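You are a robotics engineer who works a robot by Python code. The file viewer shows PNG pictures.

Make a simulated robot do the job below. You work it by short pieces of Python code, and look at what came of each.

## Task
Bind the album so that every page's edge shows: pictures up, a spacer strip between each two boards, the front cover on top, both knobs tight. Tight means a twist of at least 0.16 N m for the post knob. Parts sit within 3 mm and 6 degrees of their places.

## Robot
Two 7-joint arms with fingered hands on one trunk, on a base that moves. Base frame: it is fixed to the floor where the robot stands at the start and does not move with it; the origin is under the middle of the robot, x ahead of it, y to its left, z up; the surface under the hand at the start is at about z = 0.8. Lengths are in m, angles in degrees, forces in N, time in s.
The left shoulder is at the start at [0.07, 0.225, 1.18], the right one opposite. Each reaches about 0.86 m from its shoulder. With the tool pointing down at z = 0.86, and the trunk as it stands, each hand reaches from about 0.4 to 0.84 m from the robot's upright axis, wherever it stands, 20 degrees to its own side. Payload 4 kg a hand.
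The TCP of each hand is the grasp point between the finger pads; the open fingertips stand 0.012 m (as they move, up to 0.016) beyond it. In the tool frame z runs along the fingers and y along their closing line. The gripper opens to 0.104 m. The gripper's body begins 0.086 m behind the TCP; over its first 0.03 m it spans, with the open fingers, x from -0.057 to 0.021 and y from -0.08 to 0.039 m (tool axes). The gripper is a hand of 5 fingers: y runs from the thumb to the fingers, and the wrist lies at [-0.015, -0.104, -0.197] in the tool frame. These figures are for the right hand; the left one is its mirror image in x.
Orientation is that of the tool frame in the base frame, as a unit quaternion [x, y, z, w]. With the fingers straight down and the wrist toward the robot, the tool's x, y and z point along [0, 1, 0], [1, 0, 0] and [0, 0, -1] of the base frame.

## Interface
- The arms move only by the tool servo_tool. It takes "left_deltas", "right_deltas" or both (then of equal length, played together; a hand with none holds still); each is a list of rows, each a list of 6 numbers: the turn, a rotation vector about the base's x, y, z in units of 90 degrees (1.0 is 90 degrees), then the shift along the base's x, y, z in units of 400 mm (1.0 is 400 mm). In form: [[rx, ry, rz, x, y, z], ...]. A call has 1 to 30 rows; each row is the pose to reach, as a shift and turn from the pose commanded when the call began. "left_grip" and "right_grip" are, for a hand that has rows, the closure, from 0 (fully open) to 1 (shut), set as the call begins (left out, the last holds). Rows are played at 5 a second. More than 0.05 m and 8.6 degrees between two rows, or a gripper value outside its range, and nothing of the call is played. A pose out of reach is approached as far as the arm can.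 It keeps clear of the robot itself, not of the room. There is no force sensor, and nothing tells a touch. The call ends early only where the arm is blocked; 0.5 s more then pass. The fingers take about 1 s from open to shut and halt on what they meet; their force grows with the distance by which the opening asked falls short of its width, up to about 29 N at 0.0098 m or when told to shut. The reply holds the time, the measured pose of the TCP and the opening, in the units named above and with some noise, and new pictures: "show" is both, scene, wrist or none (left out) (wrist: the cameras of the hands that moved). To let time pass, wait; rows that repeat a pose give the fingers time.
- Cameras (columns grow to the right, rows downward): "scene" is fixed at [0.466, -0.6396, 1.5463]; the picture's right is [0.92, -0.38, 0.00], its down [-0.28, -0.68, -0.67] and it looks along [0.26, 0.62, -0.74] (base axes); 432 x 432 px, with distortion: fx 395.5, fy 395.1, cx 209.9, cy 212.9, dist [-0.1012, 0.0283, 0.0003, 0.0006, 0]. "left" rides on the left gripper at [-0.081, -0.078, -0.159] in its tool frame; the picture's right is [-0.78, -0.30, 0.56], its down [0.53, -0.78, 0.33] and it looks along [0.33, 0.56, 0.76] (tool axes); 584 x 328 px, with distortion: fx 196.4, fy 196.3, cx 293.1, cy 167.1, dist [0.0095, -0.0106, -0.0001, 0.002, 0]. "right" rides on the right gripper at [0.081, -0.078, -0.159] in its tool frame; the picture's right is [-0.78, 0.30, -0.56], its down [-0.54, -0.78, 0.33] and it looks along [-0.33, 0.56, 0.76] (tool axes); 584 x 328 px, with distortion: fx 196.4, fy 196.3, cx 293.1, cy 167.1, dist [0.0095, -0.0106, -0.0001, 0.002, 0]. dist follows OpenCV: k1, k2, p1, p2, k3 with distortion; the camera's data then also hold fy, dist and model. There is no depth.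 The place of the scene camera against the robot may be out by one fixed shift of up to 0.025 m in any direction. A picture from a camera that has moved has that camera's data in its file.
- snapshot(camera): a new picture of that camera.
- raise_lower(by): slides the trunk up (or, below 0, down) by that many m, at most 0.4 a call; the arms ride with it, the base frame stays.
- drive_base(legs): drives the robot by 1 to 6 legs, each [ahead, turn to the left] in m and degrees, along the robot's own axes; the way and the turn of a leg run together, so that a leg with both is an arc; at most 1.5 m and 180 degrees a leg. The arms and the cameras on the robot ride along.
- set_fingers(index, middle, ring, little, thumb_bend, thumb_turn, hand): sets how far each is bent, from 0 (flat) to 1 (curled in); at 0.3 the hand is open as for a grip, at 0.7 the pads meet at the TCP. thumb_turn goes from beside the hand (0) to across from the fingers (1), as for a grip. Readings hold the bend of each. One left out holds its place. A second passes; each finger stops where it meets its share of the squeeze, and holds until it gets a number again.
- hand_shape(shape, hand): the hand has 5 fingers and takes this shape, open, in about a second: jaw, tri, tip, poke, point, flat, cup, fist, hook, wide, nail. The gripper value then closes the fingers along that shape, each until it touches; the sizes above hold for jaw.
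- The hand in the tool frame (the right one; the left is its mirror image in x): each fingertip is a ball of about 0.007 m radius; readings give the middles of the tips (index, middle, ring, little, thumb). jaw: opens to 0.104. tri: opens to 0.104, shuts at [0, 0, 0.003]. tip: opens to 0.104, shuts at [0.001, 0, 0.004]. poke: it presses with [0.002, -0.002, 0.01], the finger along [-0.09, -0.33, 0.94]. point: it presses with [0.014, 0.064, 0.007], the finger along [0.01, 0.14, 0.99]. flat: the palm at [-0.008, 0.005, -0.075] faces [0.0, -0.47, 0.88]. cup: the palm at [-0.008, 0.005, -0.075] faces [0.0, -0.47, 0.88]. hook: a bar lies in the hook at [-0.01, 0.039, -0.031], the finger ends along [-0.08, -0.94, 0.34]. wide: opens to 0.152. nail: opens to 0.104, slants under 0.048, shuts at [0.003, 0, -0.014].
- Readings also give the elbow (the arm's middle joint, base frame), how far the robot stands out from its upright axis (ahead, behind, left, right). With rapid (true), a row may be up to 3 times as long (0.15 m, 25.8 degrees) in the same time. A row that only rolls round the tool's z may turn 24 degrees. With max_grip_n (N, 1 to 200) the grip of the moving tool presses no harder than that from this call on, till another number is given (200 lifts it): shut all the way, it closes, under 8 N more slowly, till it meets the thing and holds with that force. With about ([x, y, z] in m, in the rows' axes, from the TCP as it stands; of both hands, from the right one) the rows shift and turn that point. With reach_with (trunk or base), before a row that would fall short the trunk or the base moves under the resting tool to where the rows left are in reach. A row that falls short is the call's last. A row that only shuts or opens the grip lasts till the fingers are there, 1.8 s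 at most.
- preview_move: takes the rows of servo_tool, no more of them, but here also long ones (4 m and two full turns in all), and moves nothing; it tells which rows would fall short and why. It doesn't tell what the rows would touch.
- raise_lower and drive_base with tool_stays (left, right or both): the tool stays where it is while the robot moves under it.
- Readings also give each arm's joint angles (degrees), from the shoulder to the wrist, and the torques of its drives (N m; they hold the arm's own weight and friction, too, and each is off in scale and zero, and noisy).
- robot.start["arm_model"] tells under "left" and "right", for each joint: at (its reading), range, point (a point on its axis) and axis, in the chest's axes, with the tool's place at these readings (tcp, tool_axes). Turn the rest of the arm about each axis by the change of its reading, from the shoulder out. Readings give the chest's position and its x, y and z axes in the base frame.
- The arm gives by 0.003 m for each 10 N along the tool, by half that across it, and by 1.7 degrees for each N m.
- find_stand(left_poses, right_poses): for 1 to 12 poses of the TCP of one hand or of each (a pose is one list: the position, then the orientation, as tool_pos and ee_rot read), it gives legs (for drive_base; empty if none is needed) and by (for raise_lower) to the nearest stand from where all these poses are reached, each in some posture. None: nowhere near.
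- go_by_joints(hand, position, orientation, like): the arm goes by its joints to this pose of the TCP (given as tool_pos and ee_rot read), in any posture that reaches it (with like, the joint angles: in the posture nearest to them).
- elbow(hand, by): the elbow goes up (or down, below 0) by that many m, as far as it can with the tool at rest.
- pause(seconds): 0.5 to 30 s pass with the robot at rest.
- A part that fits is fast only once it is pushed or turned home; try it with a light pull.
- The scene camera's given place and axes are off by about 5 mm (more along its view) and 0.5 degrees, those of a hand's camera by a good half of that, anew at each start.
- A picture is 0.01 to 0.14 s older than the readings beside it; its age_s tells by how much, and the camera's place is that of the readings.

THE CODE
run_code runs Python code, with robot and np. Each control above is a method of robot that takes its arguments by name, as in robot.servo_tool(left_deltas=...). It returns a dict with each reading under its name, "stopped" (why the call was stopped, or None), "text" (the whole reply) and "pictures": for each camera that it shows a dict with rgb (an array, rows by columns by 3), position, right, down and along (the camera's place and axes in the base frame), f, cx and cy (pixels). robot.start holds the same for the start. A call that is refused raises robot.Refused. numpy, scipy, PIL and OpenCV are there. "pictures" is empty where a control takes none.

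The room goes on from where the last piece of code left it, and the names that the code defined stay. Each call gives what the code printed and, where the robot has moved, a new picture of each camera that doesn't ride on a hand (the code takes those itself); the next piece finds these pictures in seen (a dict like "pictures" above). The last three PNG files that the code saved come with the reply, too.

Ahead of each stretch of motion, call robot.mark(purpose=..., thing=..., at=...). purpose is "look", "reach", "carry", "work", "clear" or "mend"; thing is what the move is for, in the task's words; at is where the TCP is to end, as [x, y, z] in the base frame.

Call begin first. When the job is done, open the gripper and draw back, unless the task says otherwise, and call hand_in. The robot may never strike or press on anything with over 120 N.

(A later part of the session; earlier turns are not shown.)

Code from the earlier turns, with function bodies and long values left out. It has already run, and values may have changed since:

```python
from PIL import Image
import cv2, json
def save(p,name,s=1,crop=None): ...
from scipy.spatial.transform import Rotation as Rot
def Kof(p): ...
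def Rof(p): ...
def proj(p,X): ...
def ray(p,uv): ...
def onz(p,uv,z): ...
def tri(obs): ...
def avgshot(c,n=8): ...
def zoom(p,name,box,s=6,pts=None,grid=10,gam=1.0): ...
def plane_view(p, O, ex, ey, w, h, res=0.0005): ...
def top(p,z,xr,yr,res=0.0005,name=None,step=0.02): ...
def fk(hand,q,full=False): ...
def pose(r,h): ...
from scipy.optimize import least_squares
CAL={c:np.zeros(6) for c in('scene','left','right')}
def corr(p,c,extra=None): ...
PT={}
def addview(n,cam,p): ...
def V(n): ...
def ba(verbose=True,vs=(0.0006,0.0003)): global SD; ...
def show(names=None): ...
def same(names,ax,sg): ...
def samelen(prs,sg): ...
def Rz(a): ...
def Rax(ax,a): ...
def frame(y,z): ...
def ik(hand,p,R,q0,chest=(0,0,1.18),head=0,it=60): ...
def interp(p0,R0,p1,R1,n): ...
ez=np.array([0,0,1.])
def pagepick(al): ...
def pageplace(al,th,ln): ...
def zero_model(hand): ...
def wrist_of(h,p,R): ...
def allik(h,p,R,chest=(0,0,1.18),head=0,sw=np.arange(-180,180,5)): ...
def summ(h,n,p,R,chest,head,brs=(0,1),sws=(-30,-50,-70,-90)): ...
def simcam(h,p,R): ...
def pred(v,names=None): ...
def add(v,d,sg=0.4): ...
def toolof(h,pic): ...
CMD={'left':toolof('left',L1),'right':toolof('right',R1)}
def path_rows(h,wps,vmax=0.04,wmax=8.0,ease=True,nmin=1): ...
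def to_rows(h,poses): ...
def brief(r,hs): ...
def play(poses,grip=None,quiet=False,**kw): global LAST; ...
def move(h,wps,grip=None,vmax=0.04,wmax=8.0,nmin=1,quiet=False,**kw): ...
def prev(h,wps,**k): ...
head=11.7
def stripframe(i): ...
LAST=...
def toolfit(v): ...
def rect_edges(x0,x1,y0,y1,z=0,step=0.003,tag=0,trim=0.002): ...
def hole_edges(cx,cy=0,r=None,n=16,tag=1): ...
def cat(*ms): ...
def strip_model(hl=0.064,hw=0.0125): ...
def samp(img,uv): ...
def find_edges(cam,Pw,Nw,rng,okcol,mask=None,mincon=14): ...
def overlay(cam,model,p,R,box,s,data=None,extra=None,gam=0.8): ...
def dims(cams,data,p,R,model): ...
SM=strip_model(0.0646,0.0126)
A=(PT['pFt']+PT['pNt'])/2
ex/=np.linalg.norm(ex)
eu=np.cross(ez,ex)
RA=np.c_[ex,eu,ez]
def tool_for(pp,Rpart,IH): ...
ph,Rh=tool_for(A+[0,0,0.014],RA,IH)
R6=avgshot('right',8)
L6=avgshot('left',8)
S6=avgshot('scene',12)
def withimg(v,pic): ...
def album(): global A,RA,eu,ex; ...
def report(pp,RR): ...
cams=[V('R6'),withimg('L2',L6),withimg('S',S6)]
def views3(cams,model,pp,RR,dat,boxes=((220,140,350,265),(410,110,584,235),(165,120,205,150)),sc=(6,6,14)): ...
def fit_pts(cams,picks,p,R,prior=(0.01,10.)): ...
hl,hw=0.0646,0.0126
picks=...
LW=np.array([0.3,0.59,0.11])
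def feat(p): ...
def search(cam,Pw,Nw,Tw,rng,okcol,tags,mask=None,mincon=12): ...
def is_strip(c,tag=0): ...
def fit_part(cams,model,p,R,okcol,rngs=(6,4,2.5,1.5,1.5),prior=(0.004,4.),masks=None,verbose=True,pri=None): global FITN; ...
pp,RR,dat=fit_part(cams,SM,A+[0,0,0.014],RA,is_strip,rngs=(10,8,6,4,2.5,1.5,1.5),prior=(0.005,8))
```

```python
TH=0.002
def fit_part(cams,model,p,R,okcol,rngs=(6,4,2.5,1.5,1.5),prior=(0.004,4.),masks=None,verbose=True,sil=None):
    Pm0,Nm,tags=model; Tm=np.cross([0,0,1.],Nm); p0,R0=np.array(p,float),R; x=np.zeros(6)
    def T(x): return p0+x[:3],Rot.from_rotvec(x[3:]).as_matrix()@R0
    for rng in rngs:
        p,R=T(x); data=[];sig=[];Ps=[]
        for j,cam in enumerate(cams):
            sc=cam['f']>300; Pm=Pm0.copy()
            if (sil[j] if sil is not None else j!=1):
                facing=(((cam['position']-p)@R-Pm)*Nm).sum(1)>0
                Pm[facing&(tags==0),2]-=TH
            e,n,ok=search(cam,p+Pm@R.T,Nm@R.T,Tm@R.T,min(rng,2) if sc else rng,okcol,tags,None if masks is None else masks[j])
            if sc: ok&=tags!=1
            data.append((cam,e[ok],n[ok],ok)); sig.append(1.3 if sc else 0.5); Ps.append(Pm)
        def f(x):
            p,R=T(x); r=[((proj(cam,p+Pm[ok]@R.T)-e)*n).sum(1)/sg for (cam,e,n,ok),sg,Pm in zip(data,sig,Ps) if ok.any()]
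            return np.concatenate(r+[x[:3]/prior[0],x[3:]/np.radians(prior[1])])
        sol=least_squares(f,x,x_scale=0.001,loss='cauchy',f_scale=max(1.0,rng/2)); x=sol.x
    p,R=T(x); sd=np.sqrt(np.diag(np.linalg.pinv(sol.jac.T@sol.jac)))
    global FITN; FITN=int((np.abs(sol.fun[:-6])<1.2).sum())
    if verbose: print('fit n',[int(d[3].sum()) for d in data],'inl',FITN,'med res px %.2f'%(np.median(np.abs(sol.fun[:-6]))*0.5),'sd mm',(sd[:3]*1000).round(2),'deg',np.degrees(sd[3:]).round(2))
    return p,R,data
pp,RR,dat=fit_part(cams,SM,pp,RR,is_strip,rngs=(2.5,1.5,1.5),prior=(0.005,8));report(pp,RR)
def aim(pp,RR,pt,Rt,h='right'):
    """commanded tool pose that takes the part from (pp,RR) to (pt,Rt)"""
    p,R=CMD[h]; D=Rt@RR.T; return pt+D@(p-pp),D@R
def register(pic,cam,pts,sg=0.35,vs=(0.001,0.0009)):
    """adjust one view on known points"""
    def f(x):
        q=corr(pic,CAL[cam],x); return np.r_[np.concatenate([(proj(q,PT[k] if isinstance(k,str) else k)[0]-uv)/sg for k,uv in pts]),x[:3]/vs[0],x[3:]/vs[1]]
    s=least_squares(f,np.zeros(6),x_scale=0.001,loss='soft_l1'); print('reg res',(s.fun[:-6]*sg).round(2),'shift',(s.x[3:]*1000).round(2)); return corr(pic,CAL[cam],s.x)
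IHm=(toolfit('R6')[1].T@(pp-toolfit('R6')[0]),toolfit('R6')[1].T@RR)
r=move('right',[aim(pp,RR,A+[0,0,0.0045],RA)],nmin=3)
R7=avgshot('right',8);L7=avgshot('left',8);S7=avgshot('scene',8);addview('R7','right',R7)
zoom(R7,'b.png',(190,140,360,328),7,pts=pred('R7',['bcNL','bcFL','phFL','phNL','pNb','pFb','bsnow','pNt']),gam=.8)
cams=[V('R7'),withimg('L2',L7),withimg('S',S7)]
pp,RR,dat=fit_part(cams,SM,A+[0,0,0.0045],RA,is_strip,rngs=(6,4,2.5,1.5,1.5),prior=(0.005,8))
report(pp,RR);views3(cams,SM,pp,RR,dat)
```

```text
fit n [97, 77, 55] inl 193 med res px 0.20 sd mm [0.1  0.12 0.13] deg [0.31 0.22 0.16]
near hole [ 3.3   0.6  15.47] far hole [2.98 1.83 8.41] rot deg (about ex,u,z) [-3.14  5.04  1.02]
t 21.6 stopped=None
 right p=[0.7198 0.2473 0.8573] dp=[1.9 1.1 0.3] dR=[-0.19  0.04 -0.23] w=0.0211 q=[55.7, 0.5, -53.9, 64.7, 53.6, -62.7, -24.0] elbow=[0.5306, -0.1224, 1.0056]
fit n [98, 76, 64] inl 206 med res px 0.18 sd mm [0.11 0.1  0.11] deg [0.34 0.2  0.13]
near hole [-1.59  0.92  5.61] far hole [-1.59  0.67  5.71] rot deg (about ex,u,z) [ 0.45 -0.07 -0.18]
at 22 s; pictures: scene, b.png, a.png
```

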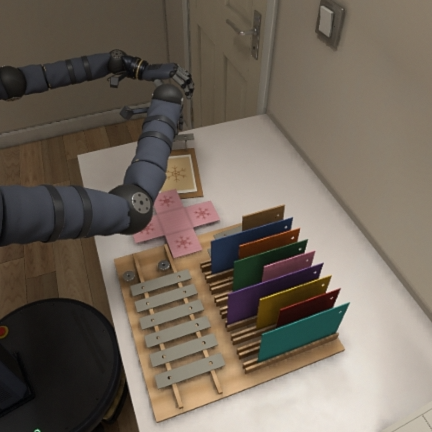

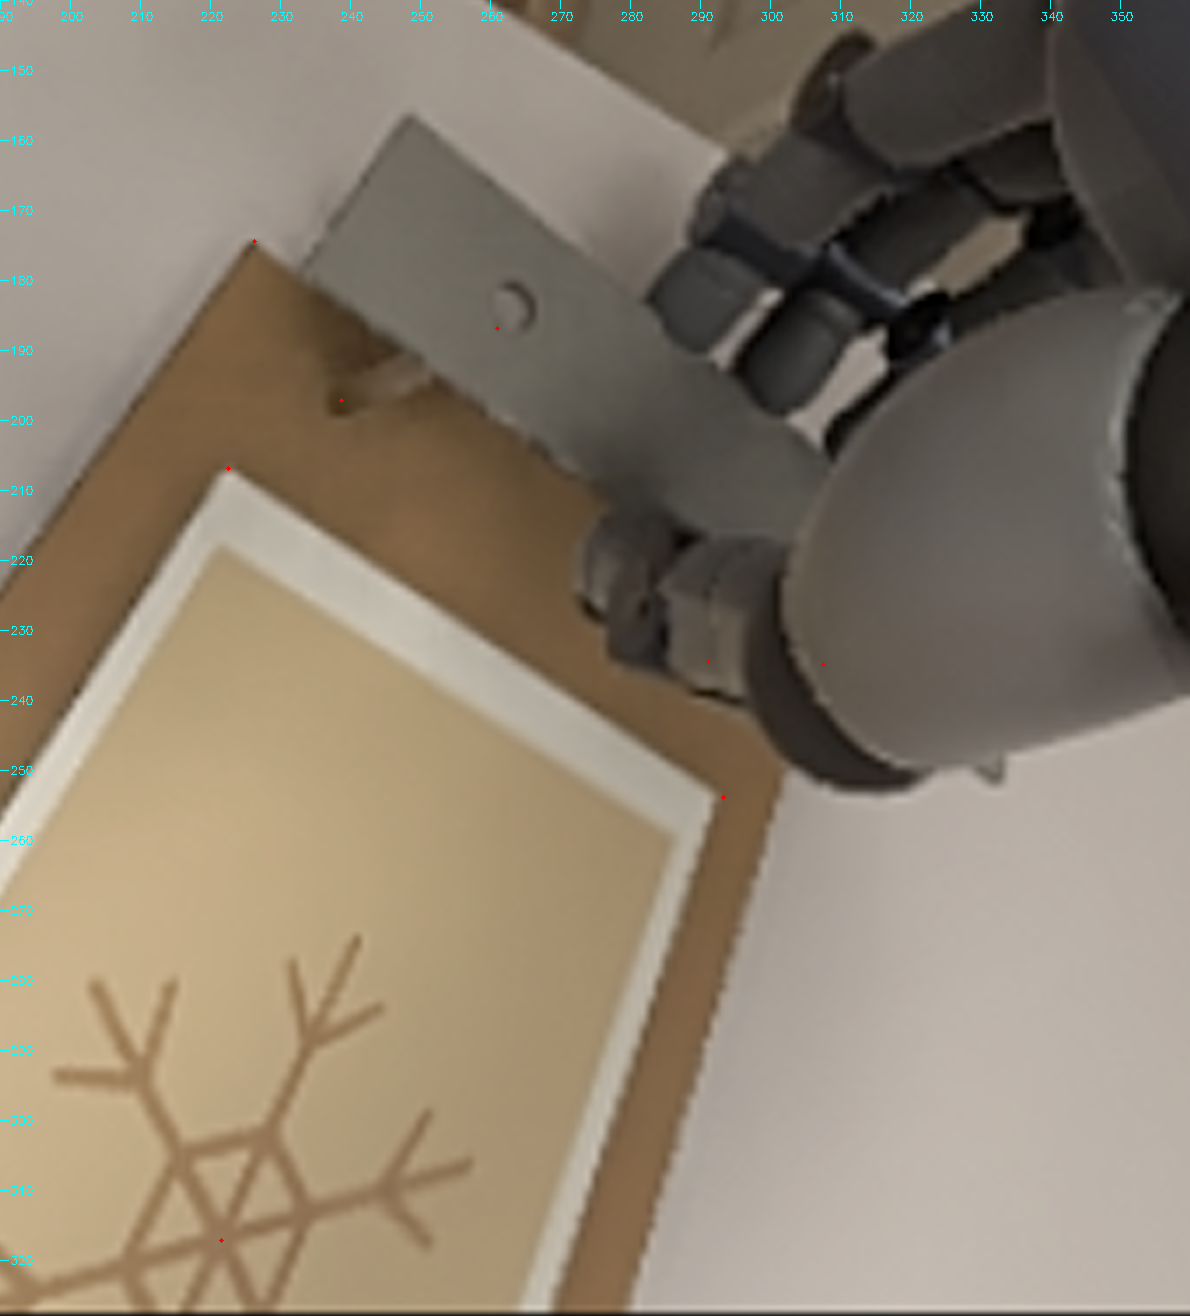

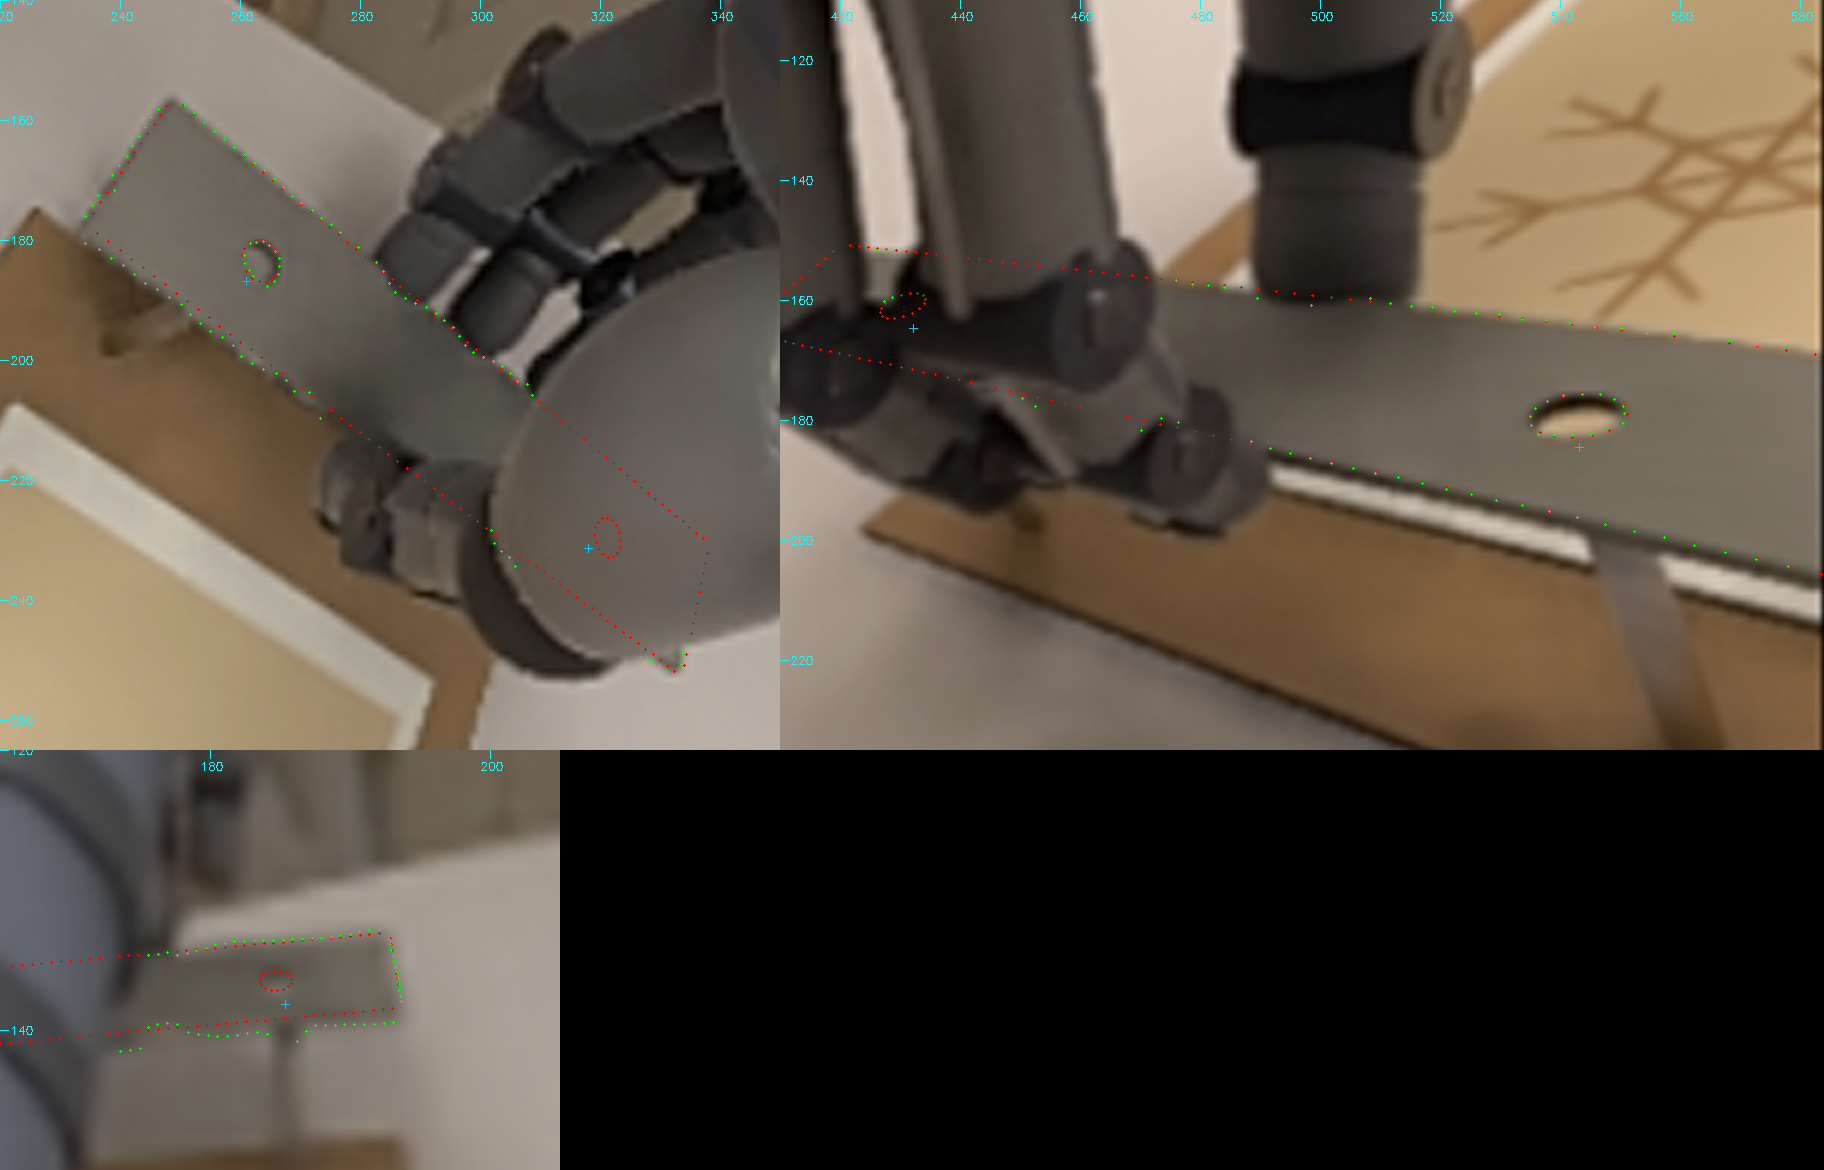

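```python
add('R7',dict(bcNL=(226.3,174.2),phNL=(222.5,206.4),phFL=(292.7,253.6),pNb=(238.6,197.4),bsnow=(221.6,316.6)),0.3)
ba(False,vs=(0.0012,0.0008));album()
cams=[V('R7'),withimg('L2',L7),withimg('S',S7)]
pp,RR,dat=fit_part(cams,SM,pp,RR,is_strip,rngs=(1.5,1.5),prior=(0.005,8));report(pp,RR)
print('servo err',(toolfit('R6')[0]-ph)*1000,(toolfit('R7')[0]-CMD['right'][0])*1000)
IHm=(toolfit('R7')[1].T@(pp-toolfit('R7')[0]),toolfit('R7')[1].T@RR)
r=move('right',[aim(pp,RR,A+[0,0,0.0028],RA)],nmin=2)
R8=avgshot('right',6);L8=avgshot('left',6);S8=avgshot('scene',6)
def track(picA,camA,picB,pts,hw=9):
    """follow album points from a registered view into a new one (planar warp + ECC shift)"""
    out=[];cb=corr(picB,CAL['right'])
    for k in pts:
        X=PT[k] if isinstance(k,str) else np.array(k); w=0.012;res=0.0005
        a=plane_view(camA,X-w*ex-w*eu,ex,eu,2*w,2*w,res).astype(np.float32)@LW.astype(np.float32)
        b=plane_view(cb,X-1.5*w*ex-1.5*w*eu,ex,eu,3*w,3*w,res).astype(np.float32)@LW.astype(np.float32)
        m=cv2.matchTemplate(b,a,cv2.TM_CCOEFF_NORMED);i,j=np.unravel_index(m.argmax(),m.shape)
        if 0<i<m.shape[0]-1 and 0<j<m.shape[1]-1 and m.max()>0.85:
            dj=0.5*(m[i,j-1]-m[i,j+1])/(m[i,j-1]-2*m[i,j]+m[i,j+1]);di=0.5*(m[i-1,j]-m[i+1,j])/(m[i-1,j]-2*m[i,j]+m[i+1,j])
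            out.append((k,proj(cb,X+((j+dj)*res-0.5*w)*ex+((i+di)*res-0.5*w)*eu)[0]))
    return out
c8=register(R8,'right',track(R7,V('R7'),R8,['phNL','phFL','bsnow']))
cams=[c8,withimg('L2',L8),withimg('S',S8)]
pp,RR,dat=fit_part(cams,SM,A+[0,0,0.003],RA,is_strip,rngs=(4,2.5,1.5,1.5),prior=(0.005,8))
report(pp,RR);views3(cams,SM,pp,RR,dat)
```

```text
fit n [97, 74, 63] inl 198 med res px 0.18 sd mm [0.1  0.1  0.11] deg [0.34 0.2  0.13]
near hole [-1.62  1.02  5.71] far hole [-1.62  0.69  5.8 ] rot deg (about ex,u,z) [ 0.48 -0.07 -0.24]
servo err [ 1.5099 -1.5649 -0.9581] [ 0.3685  0.2222 -0.4558]
t 22.1 stopped=None
 right p=[0.7197 0.2459 0.8539] dp=[ 0.4  1.  -0.2] dR=[0.26 0.08 0.12] w=0.0211 q=[55.6, 0.6, -53.9, 64.2, 54.2, -62.5, -25.1] elbow=[0.5303, -0.1196, 1.006]
reg res [-0.16  0.27  0.24  0.12 -0.09 -0.27] shift [-0.7   0.42  0.13]
fit n [96, 77, 62] inl 209 med res px 0.15 sd mm [0.1 0.1 0.1] deg [0.35 0.19 0.13]
near hole [-0.51 -0.23  2.79] far hole [-0.51  0.28  2.72] rot deg (about ex,u,z) [0.29 0.05 0.36]
at 22 s; pictures: scene, a.png
```

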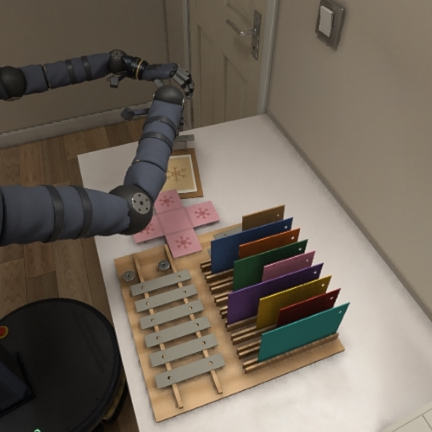

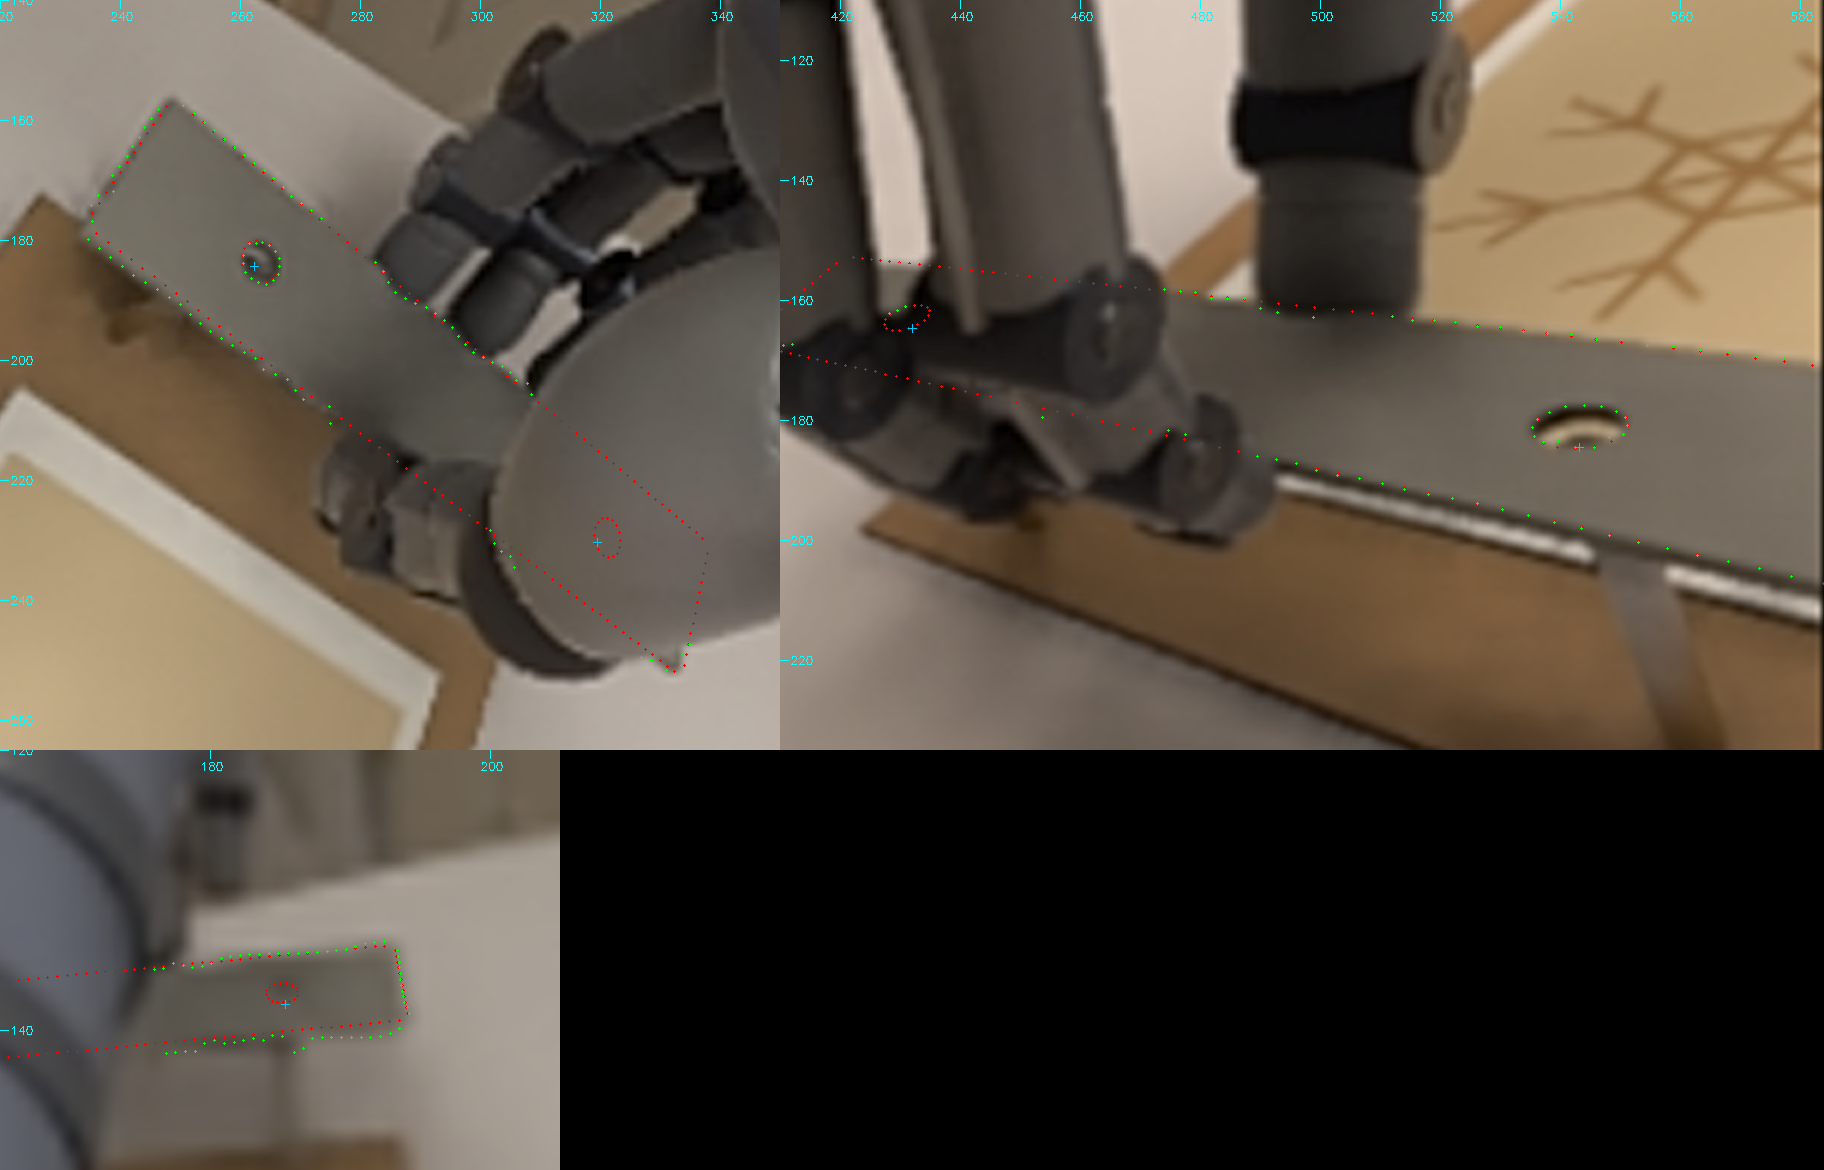

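```python
p,R=aim(pp,RR,A+[0,0,-0.007],RA)
r=move('right',[(p,R)],nmin=3)
def shots(n=5):
    return avgshot('right',n),avgshot('left',n),avgshot('scene',n)
R9,L9,S9=shots()
c9=register(R9,'right',track(R7,V('R7'),R9,['phNL','phFL']))
cams=[c9,withimg('L2',L9),withimg('S',S9)]
pp,RR,dat=fit_part(cams,SM,A+[0,0,-0.007],RA,is_strip,rngs=(4,2.5,1.5,1.5),prior=(0.005,8))
report(pp,RR);views3(cams,SM,pp,RR,dat)
```

```text
t 23.1 stopped=None
 right p=[0.7194 0.2439 0.8441] dp=[-0.4 -1.  -0.2] dR=[-0.01 -0.12 -0.12] w=0.0211 q=[55.1, 0.4, -54.4, 63.5, 53.2, -61.9, -24.8] elbow=[0.5296, -0.1219, 0.9997]
reg res [-0.2   0.02  0.06  0.07] shift [-2.65  0.69 -0.83]
fit n [97, 65, 58] inl 192 med res px 0.19 sd mm [0.11 0.1  0.11] deg [0.39 0.2  0.13]
near hole [ 0.2  -1.02 -7.04] far hole [ 0.19 -1.24 -7.18] rot deg (about ex,u,z) [-0.88  0.11 -0.16]
at 23 s; pictures: scene, a.png
```

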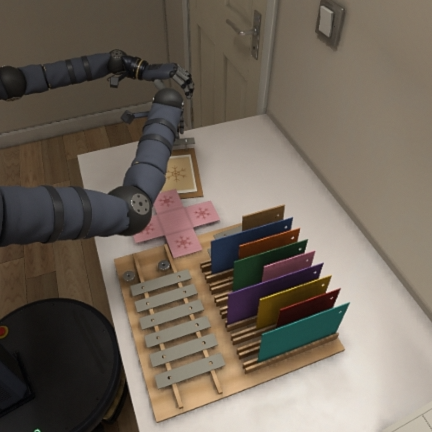

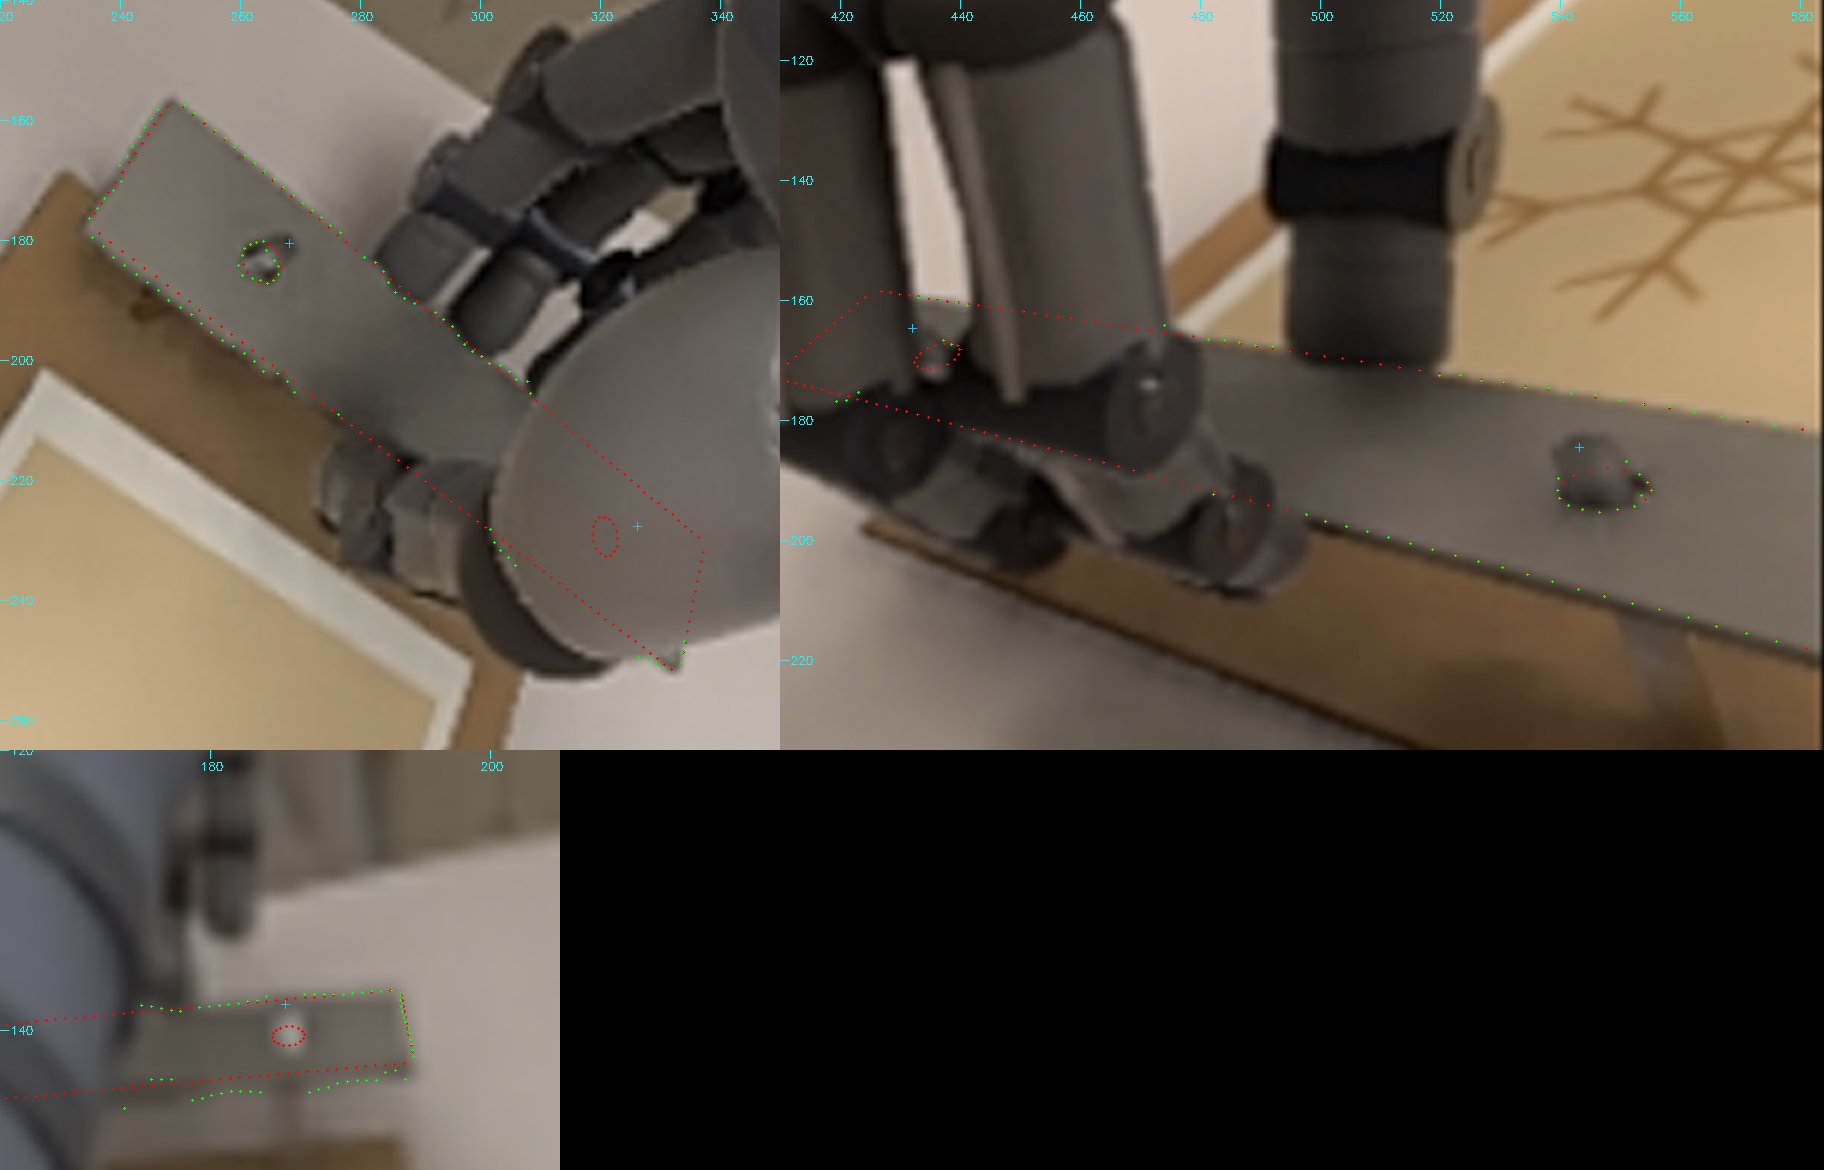

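```python
p,R=aim(pp,RR,np.r_[A[:2],0.8165],RA)
r=move('right',[(p,R)],vmax=0.01)
robot.mark(purpose='clear',thing='first spacer strip',at=(p+[0,0,0.06]).tolist())
r=play({'right':[CMD['right']]},{'right':0.55})
print(r['right_fingertips'])
R9,L9,S9=shots()
a=zoom(R9,None,(200,120,380,290),5);b=zoom(L9,None,(404,110,584,280),5)
Image.fromarray(np.hstack([a,b])).save('a.png')
```

```text
t 24.3 stopped=None
 right p=[0.7191 0.2463 0.8202] dp=[-0.8  0.4  1. ] dR=[ 0.06 -0.11 -0.13] w=0.0211 q=[52.9, 0.1, -54.7, 61.6, 52.8, -58.3, -26.9] elbow=[0.5189, -0.1217, 0.9885]
t 25.7 stopped=None
 right p=[0.719  0.2465 0.8205] dp=[-0.9  0.6  1.3] dR=[ 0.06 -0.11 -0.13] w=0.0471 q=[52.9, 0.1, -54.7, 61.6, 52.8, -58.3, -26.9] elbow=[0.5189, -0.1217, 0.9885]
[[0.0053, 0.0301, 0.0043], [-0.0101, 0.0304, 0.004], [-0.0286, 0.0311, 0.0007], [-0.0427, 0.0317, -0.0118], [0.0, -0.033, 0.0025]]
at 26 s; pictures: scene, a.png
```

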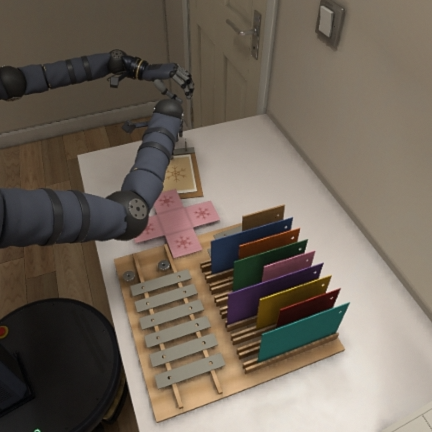

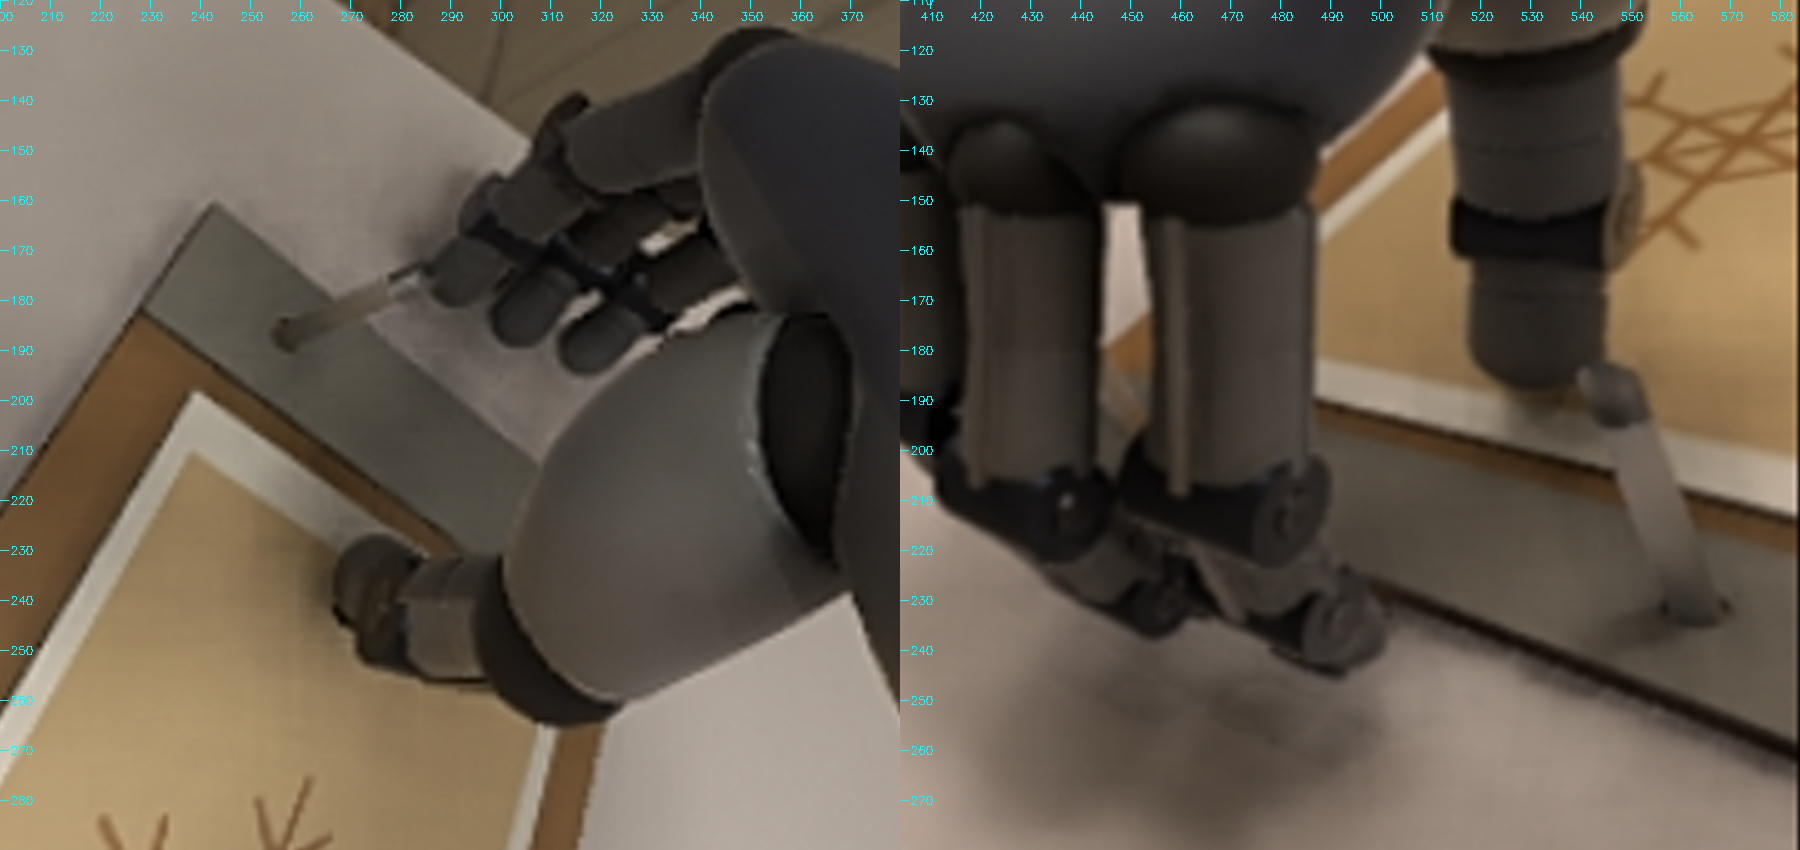

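```python
rd=(PT['puTF']-PT['puTN']+PT['bluTF']-PT['bluTN']+PT['grTF']-PT['grTN']+PT['yeTF']-PT['yeTN']);rd[2]=0;rd/=np.linalg.norm(rd);rn=np.cross(ez,rd);print(rd)
PAGES=['pu','blu','te','gr','ye','or','re','pi','cov']
for k in PAGES: print(k,PT[k+'TN'],round(float(np.linalg.norm(PT[k+'TF']-PT[k+'TN'])),4),round(float((PT[k+'TF']-PT['puTF'])@rd),4))
INRACK=list(PAGES)
def hand_spheres(w=0.045):
    a=w/2+0.007; S_=[]
    for x,z in((0.006,0.003),(-0.011,0.004),(-0.028,0),(-0.043,-0.012)):
        S_+=[(x,a,z,0.008),(x,a*0.75+0.018,z-0.014,0.009),(x,a*0.45+0.033,z-0.032,0.010),(x,0.028,-0.072,0.013)]
    S_+=[(0,-a,0.003,0.009),(0,-a*0.8-0.008,-0.02,0.012),(0,-a*0.5-0.02,-0.05,0.013),(0,-0.035,-0.08,0.019),(-0.005,-0.01,-0.10,0.026),(-0.032,-0.01,-0.10,0.026),(-0.015,-0.05,-0.125,0.04),(-0.015,-0.075,-0.16,0.047),(-0.015,-0.104,-0.197,0.05),(0.085,-0.085,-0.168,0.026)]
    return np.array(S_)
def boxdist(X,c,Rb,h):
    d=np.abs((X-c)@Rb)-h; return np.linalg.norm(np.clip(d,0,None),axis=1)+np.minimum(d.max(1),0)
def obstacles(skip=()):
    Rr0=np.c_[rd,rn,ez]; B={}
    for k in INRACK:
        if k in skip: continue
        a,b=PT[k+'TN'],PT[k+'TF']; B[k]=((a+b)/2-[0,0,0.065],Rr0,np.array([np.linalg.norm(b-a)/2,0.004,0.065]))
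    B['slots']=(np.array([0.745,-0.30,0.82]),Rr0,np.array([0.1,0.127,0.011]))
    B['strips']=(np.array([0.555,-0.26,0.812]),Rr0,np.array([0.07,0.18,0.011]))
    B['table']=(np.array([0.745,-0.3,0.751]),Rr0,np.array([0.3,0.63,0.05]))
    B['card']=(np.array([0.645,-0.02,0.81]),Rr0,np.array([0.107,0.107,0.004]))
    for k in('pNt','pFt'): B[k]=(PT[k]-[0,0,0.023],np.eye(3),np.array([0.002,0.002,0.023]))
    return B
def clear_check(poses,w=0.045,skip=(),extra=None,h='right'):
    B=obstacles(skip); Sp=hand_spheres(w)
    if h=='left': Sp=Sp*[-1,1,1,1]
    if extra is not None: Sp=np.vstack([Sp,extra]) if w else extra
    best={}
    for i,(p,R) in enumerate(poses):
        X=p+Sp[:,:3]@R.T
        for k,b in B.items():
            d=(boxdist(X,*b)-Sp[:,3]).min()
            if k not in best or d<best[k][0]: best[k]=(round(float(d),3),i)
    print('clear',{k:v for k,v in best.items() if v[0]<0.04})
def ikcheck(poses,h='right'):
    q=np.array(LAST[h+'_joint angles']);ch=np.array(LAST['chest position']);out=[]
    for p,R in poses:
        q,e,m,el=ik(h,p,R,q,ch,head,12); out.append((e,m,el[2]))
    out=np.array(out); print('ik err %.4f margin %.0f elbow z min %.2f'%(out[:,0].max(),out[:,1].min(),out[:,2].min()),q.round(0))
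AL=20
def page_grasp(k,depth=0.028,down=0.034,al=AL):
    z=np.cos(np.radians(al))*rd-np.sin(np.radians(al))*ez
    return PT[k+'TN']+depth*rd-down*ez,frame(-rn,z)
def to_page(k,back=0.055,al=AL):
    g,Rg=page_grasp(k,al=al); p,R=CMD['right']; pre=g-back*Rg[:,2]
    Rm=frame([1,0,0.0],[0.45,0,-0.9]); R3=interp(p,Rm,p,Rg,4)[2][1]
    return [(p+[0,0,max(0.02,0.875-p[2])],R),(p+[-0.02,-0.05,0]+[0,0,0.91-p[2]],interp(p,R,p,Rm,6)[0][1]),(np.array([0.63,0.02,0.98]),Rm),(np.array([min(0.59,pre[0]-0.02),pre[1]*0.8,0.975]),R3),(pre-0.03*Rg[:,2],Rg),(pre,Rg)]
wps=to_page('pu'); ps=path_rows('right',wps); clear_check(ps); ikcheck(ps); prev('right',wps)
```

```text
[ 0.9992 -0.0395  0.    ]
pu [ 0.6495 -0.3219  0.9386] 0.1899 0.0
blu [ 0.6643 -0.2115  0.9385] 0.1787 -0.0008
te [ 0.6676 -0.4117  0.9385] 0.1687 0.0003
gr [ 0.6864 -0.2724  0.9387] 0.1544 -0.0007
ye [ 0.6941 -0.3625  0.9387] 0.1426 -0.0012
or [ 0.7111 -0.2431  0.9388] 0.1312 -0.0004
re [ 0.7161 -0.393   0.9385] 0.1207 0.0002
pi [ 0.7323 -0.3025  0.9386] 0.1066 -0.0014
cov [ 0.7485 -0.1687  0.9384] 0.0974 0.0004
clear {'pu': (0.024, 25), 'table': (0.024, 0), 'pNt': (0.026, 0), 'pFt': (0.025, 0)}
ik err 0.0790 margin 0 elbow z min 0.85 [-24.  -1.  13. 137. -46. -57. 125.]
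26 rows: right hand would fall short: row 15, 16, 17, 18, 19, 20, 21, 22, 23, 24, 25, 26 (row 15: joint 4 at its end (1 is at the shoulder); short by 0.01 m and 3.0 degrees; another posture of the arm reaches the last pose; with reach_with the robot looks for a place from which the rows are in reach)
right fingertips at the last pose, as now bent (base frame): [[0.63, -0.351, 0.927], [0.625, -0.351, 0.912], [0.616, -0.352, 0.897], [0.599, -0.352, 0.887], [0.63, -0.288, 0.922]]
at 26 s; pictures: scene
```

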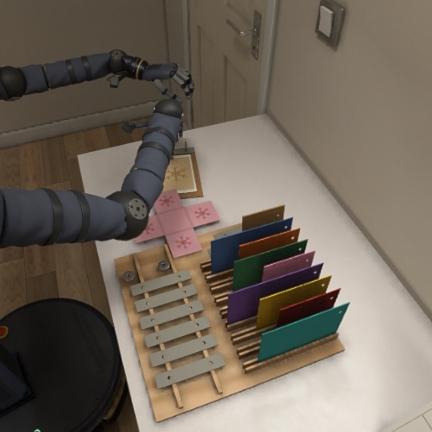

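```python
print(LAST['chest position'],LAST['trunk travel left (down, up)'])
LEN={k:float(np.linalg.norm(PT[k+'TF']-PT[k+'TN'])) for k in PAGES}
def page_frame_rack(k):
    # part frame: origin between the holes on the picture face, X along the holes (up in the rack), Y to the hole end, Z picture normal
    return PT[k+'TF']-0.0127*rd-0.0646*ez+0.001*rn,np.c_[ez,rd,rn]
def page_IH(k,**kw):
    g,Rg=page_grasp(k,**kw);p,R=page_frame_rack(k); return Rg.T@(p-g),Rg.T@R
def best(h,p,R,ch):
    o=[x for x in allik(h,p,R,ch,head,sw=np.arange(-100,-5,5)) if x[1]==0 and x[3][0]<110]
    if not o: return 'none'
    b=max(o,key=lambda x:x[2]); return '%d(%d,q4=%d)'%(b[2],b[0],b[3][3])
for dz in(0,0.05,0.09,0.13):
    ch=np.array([0.144,0.014,1.18+dz]);print('dz',dz)
    for k in('pu','blu','te','cov'):
        g,Rg=page_grasp(k)
        print('  ',k,'pre',best('right',g-0.05*Rg[:,2],Rg,ch),'g',best('right',g,Rg,ch),'lift',best('right',g+[0,0,0.14],Rg,ch),'place',best('right',*tool_for(A,RA@Rax([1,0,0],-15),page_IH(k)),ch))
    print('   strips',best('right',A-[0,0,0.03],frame(eu,-ez),ch),best('right',A-[0,0,0.03],Rz(6)@frame(eu,-ez),ch),best('right',np.array([0.54,-0.38,0.823]),frame(rn,-ez),ch),best('right',np.array([0.54,-0.38,0.87]),frame(rn,-ez),ch),'f1',best('right',np.array([0.78,-0.105,0.815]),frame(-rn,-ez),ch),'obs',best('left',*CMD['left'],ch))
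```

```text
[0.1458, 0.0153, 1.1812] [-0.675, 0.265]
dz 0
   pu pre 8(-60,q4=135) g 17(-45,q4=126) lift 2(-80,q4=141) place 44(-95,q4=80)
   blu pre 12(-30,q4=131) g 21(-25,q4=122) lift 7(-25,q4=136) place 44(-95,q4=78)
   te pre 14(-60,q4=129) g 23(-45,q4=120) lift 9(-75,q4=134) place 44(-95,q4=77)
   cov pre 28(-10,q4=115) g 29(-10,q4=104) lift 22(-10,q4=117) place 42(-85,q4=62)
   strips 25(-85,q4=53) 24(-85,q4=49) 30(-75,q4=99) 29(-100,q4=103) f1 13(-100,q4=61) obs 53(-45,q4=62)
dz 0.05
   pu pre 15(-35,q4=128) g 24(-20,q4=119) lift 6(-70,q4=137) place 47(-90,q4=75)
   blu pre 20(-15,q4=123) g 23(-10,q4=114) lift 11(-25,q4=132) place 47(-90,q4=73)
   te pre 21(-45,q4=122) g 30(-30,q4=113) lift 13(-70,q4=130) place 48(-90,q4=71)
   cov pre 25(-10,q4=108) g 22(-10,q4=98) lift 27(-10,q4=114) place 39(-85,q4=55)
   strips 22(-80,q4=45) 20(-80,q4=40) 33(-80,q4=94) 30(-75,q4=99) f1 18(-100,q4=54) obs 49(-45,q4=54)
dz 0.09
   pu pre 22(-15,q4=121) g 25(-10,q4=112) lift 10(-60,q4=133) place 51(-85,q4=70)
   blu pre 16(-10,q4=116) g 16(-10,q4=107) lift 15(-25,q4=128) place 51(-85,q4=68)
   te pre 28(-30,q4=115) g 31(-20,q4=106) lift 17(-60,q4=126) place 50(-85,q4=66)
   cov pre 18(-10,q4=102) g 15(-10,q4=91) lift 28(-10,q4=110) place 36(-85,q4=47)
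   strips 18(-80,q4=35) 15(-80,q4=29) 38(-80,q4=89) 32(-75,q4=95) f1 22(-100,q4=46) obs 44(-40,q4=46)
dz 0.13
   pu pre 17(-10,q4=113) g 17(-10,q4=104) lift 15(-50,q4=128) place 51(-85,q4=63)
   blu pre 9(-10,q4=109) g 9(-10,q4=100) lift 20(-25,q4=123) place 49(-85,q4=61)
   te pre 25(-20,q4=108) g 27(-15,q4=98) lift 22(-50,q4=121) place 47(-90,q4=59)
   cov pre 11(-10,q4=95) g 12(-85,q4=83) lift 30(-15,q4=106) place 31(-85,q4=37)
   strips 10(-80,q4=17) none 42(-85,q4=83) 37(-80,q4=90) f1 27(-100,q4=35) obs 32(-45,q4=34)
at 26 s; pictures: none, as the robot has not moved
```

```python
def to_page(k,stop=0.04,al=AL,**kw):
    g,Rg=page_grasp(k,al=al,**kw); p,R=CMD['right']; pre=g-stop*Rg[:,2]+[0,0,stop*0.3]
    Rm=frame([1,0,0.0],[0.45,0,-0.9]); R3=interp(p,Rm,p,Rg,5)[3][1]
    up=np.r_[p[:2],max(p[2]+0.02,0.875)]
    return [(up,R),(up+[-0.005,-0.04,0.035],interp(p,R,p,Rm,6)[0][1]),(np.array([0.69,0.05,1.0]),Rm),(np.array([max(0.69,g[0]-0.02),g[1]+0.08,1.03]),R3),(np.array([g[0]-0.015,g[1],1.015]),Rg),(pre,Rg)]
wps=to_page('pu'); ps=path_rows('right',wps); clear_check(ps); ikcheck(ps); r=prev('right',wps)
if 'every row' in r['text']:
    robot.mark(purpose='reach',thing='purple page, the longest',at=page_grasp('pu')[0].tolist())
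    r=move('right',wps); print(r['right_fingertips'])
    R10,L10,S10=shots(8);addview('R10','right',R10)
    zoom(R10,'a.png',(0,0,584,328),2.8,pts=pred('R10'),grid=20);zoom(L10,'b.png',(400,60,584,280),5,pts=pred('L2',['pNt','pFt']))
```

```text
clear {'pu': (0.017, 26), 'gr': (0.033, 25), 'table': (0.025, 0), 'pNt': (0.026, 0), 'pFt': (0.025, 0)}
ik err 0.0000 margin 2 elbow z min 0.85 [-20.  -2.  15. 136. -44. -57. 121.]
27 rows: every row is in reach
right fingertips at the last pose, as now bent (base frame): [[0.644, -0.352, 0.934], [0.639, -0.352, 0.919], [0.63, -0.352, 0.904], [0.613, -0.353, 0.894], [0.644, -0.289, 0.929]]
t 31.6 stopped=None
 right p=[ 0.6395 -0.3223  0.9303] dp=[-0.5 -0.8  0.1] dR=[-0.07  0.11 -0.03] w=0.0471 q=[-23.1, 20.5, 3.7, 136.0, -43.8, -74.3, 139.5] elbow=[0.1815, -0.3263, 0.8911]
[[0.0053, 0.0301, 0.0043], [-0.0101, 0.0304, 0.004], [-0.0286, 0.0311, 0.0007], [-0.0424, 0.0326, -0.012], [-0.0005, -0.0318, 0.0018]]
at 32 s; pictures: scene, a.png, b.png
```

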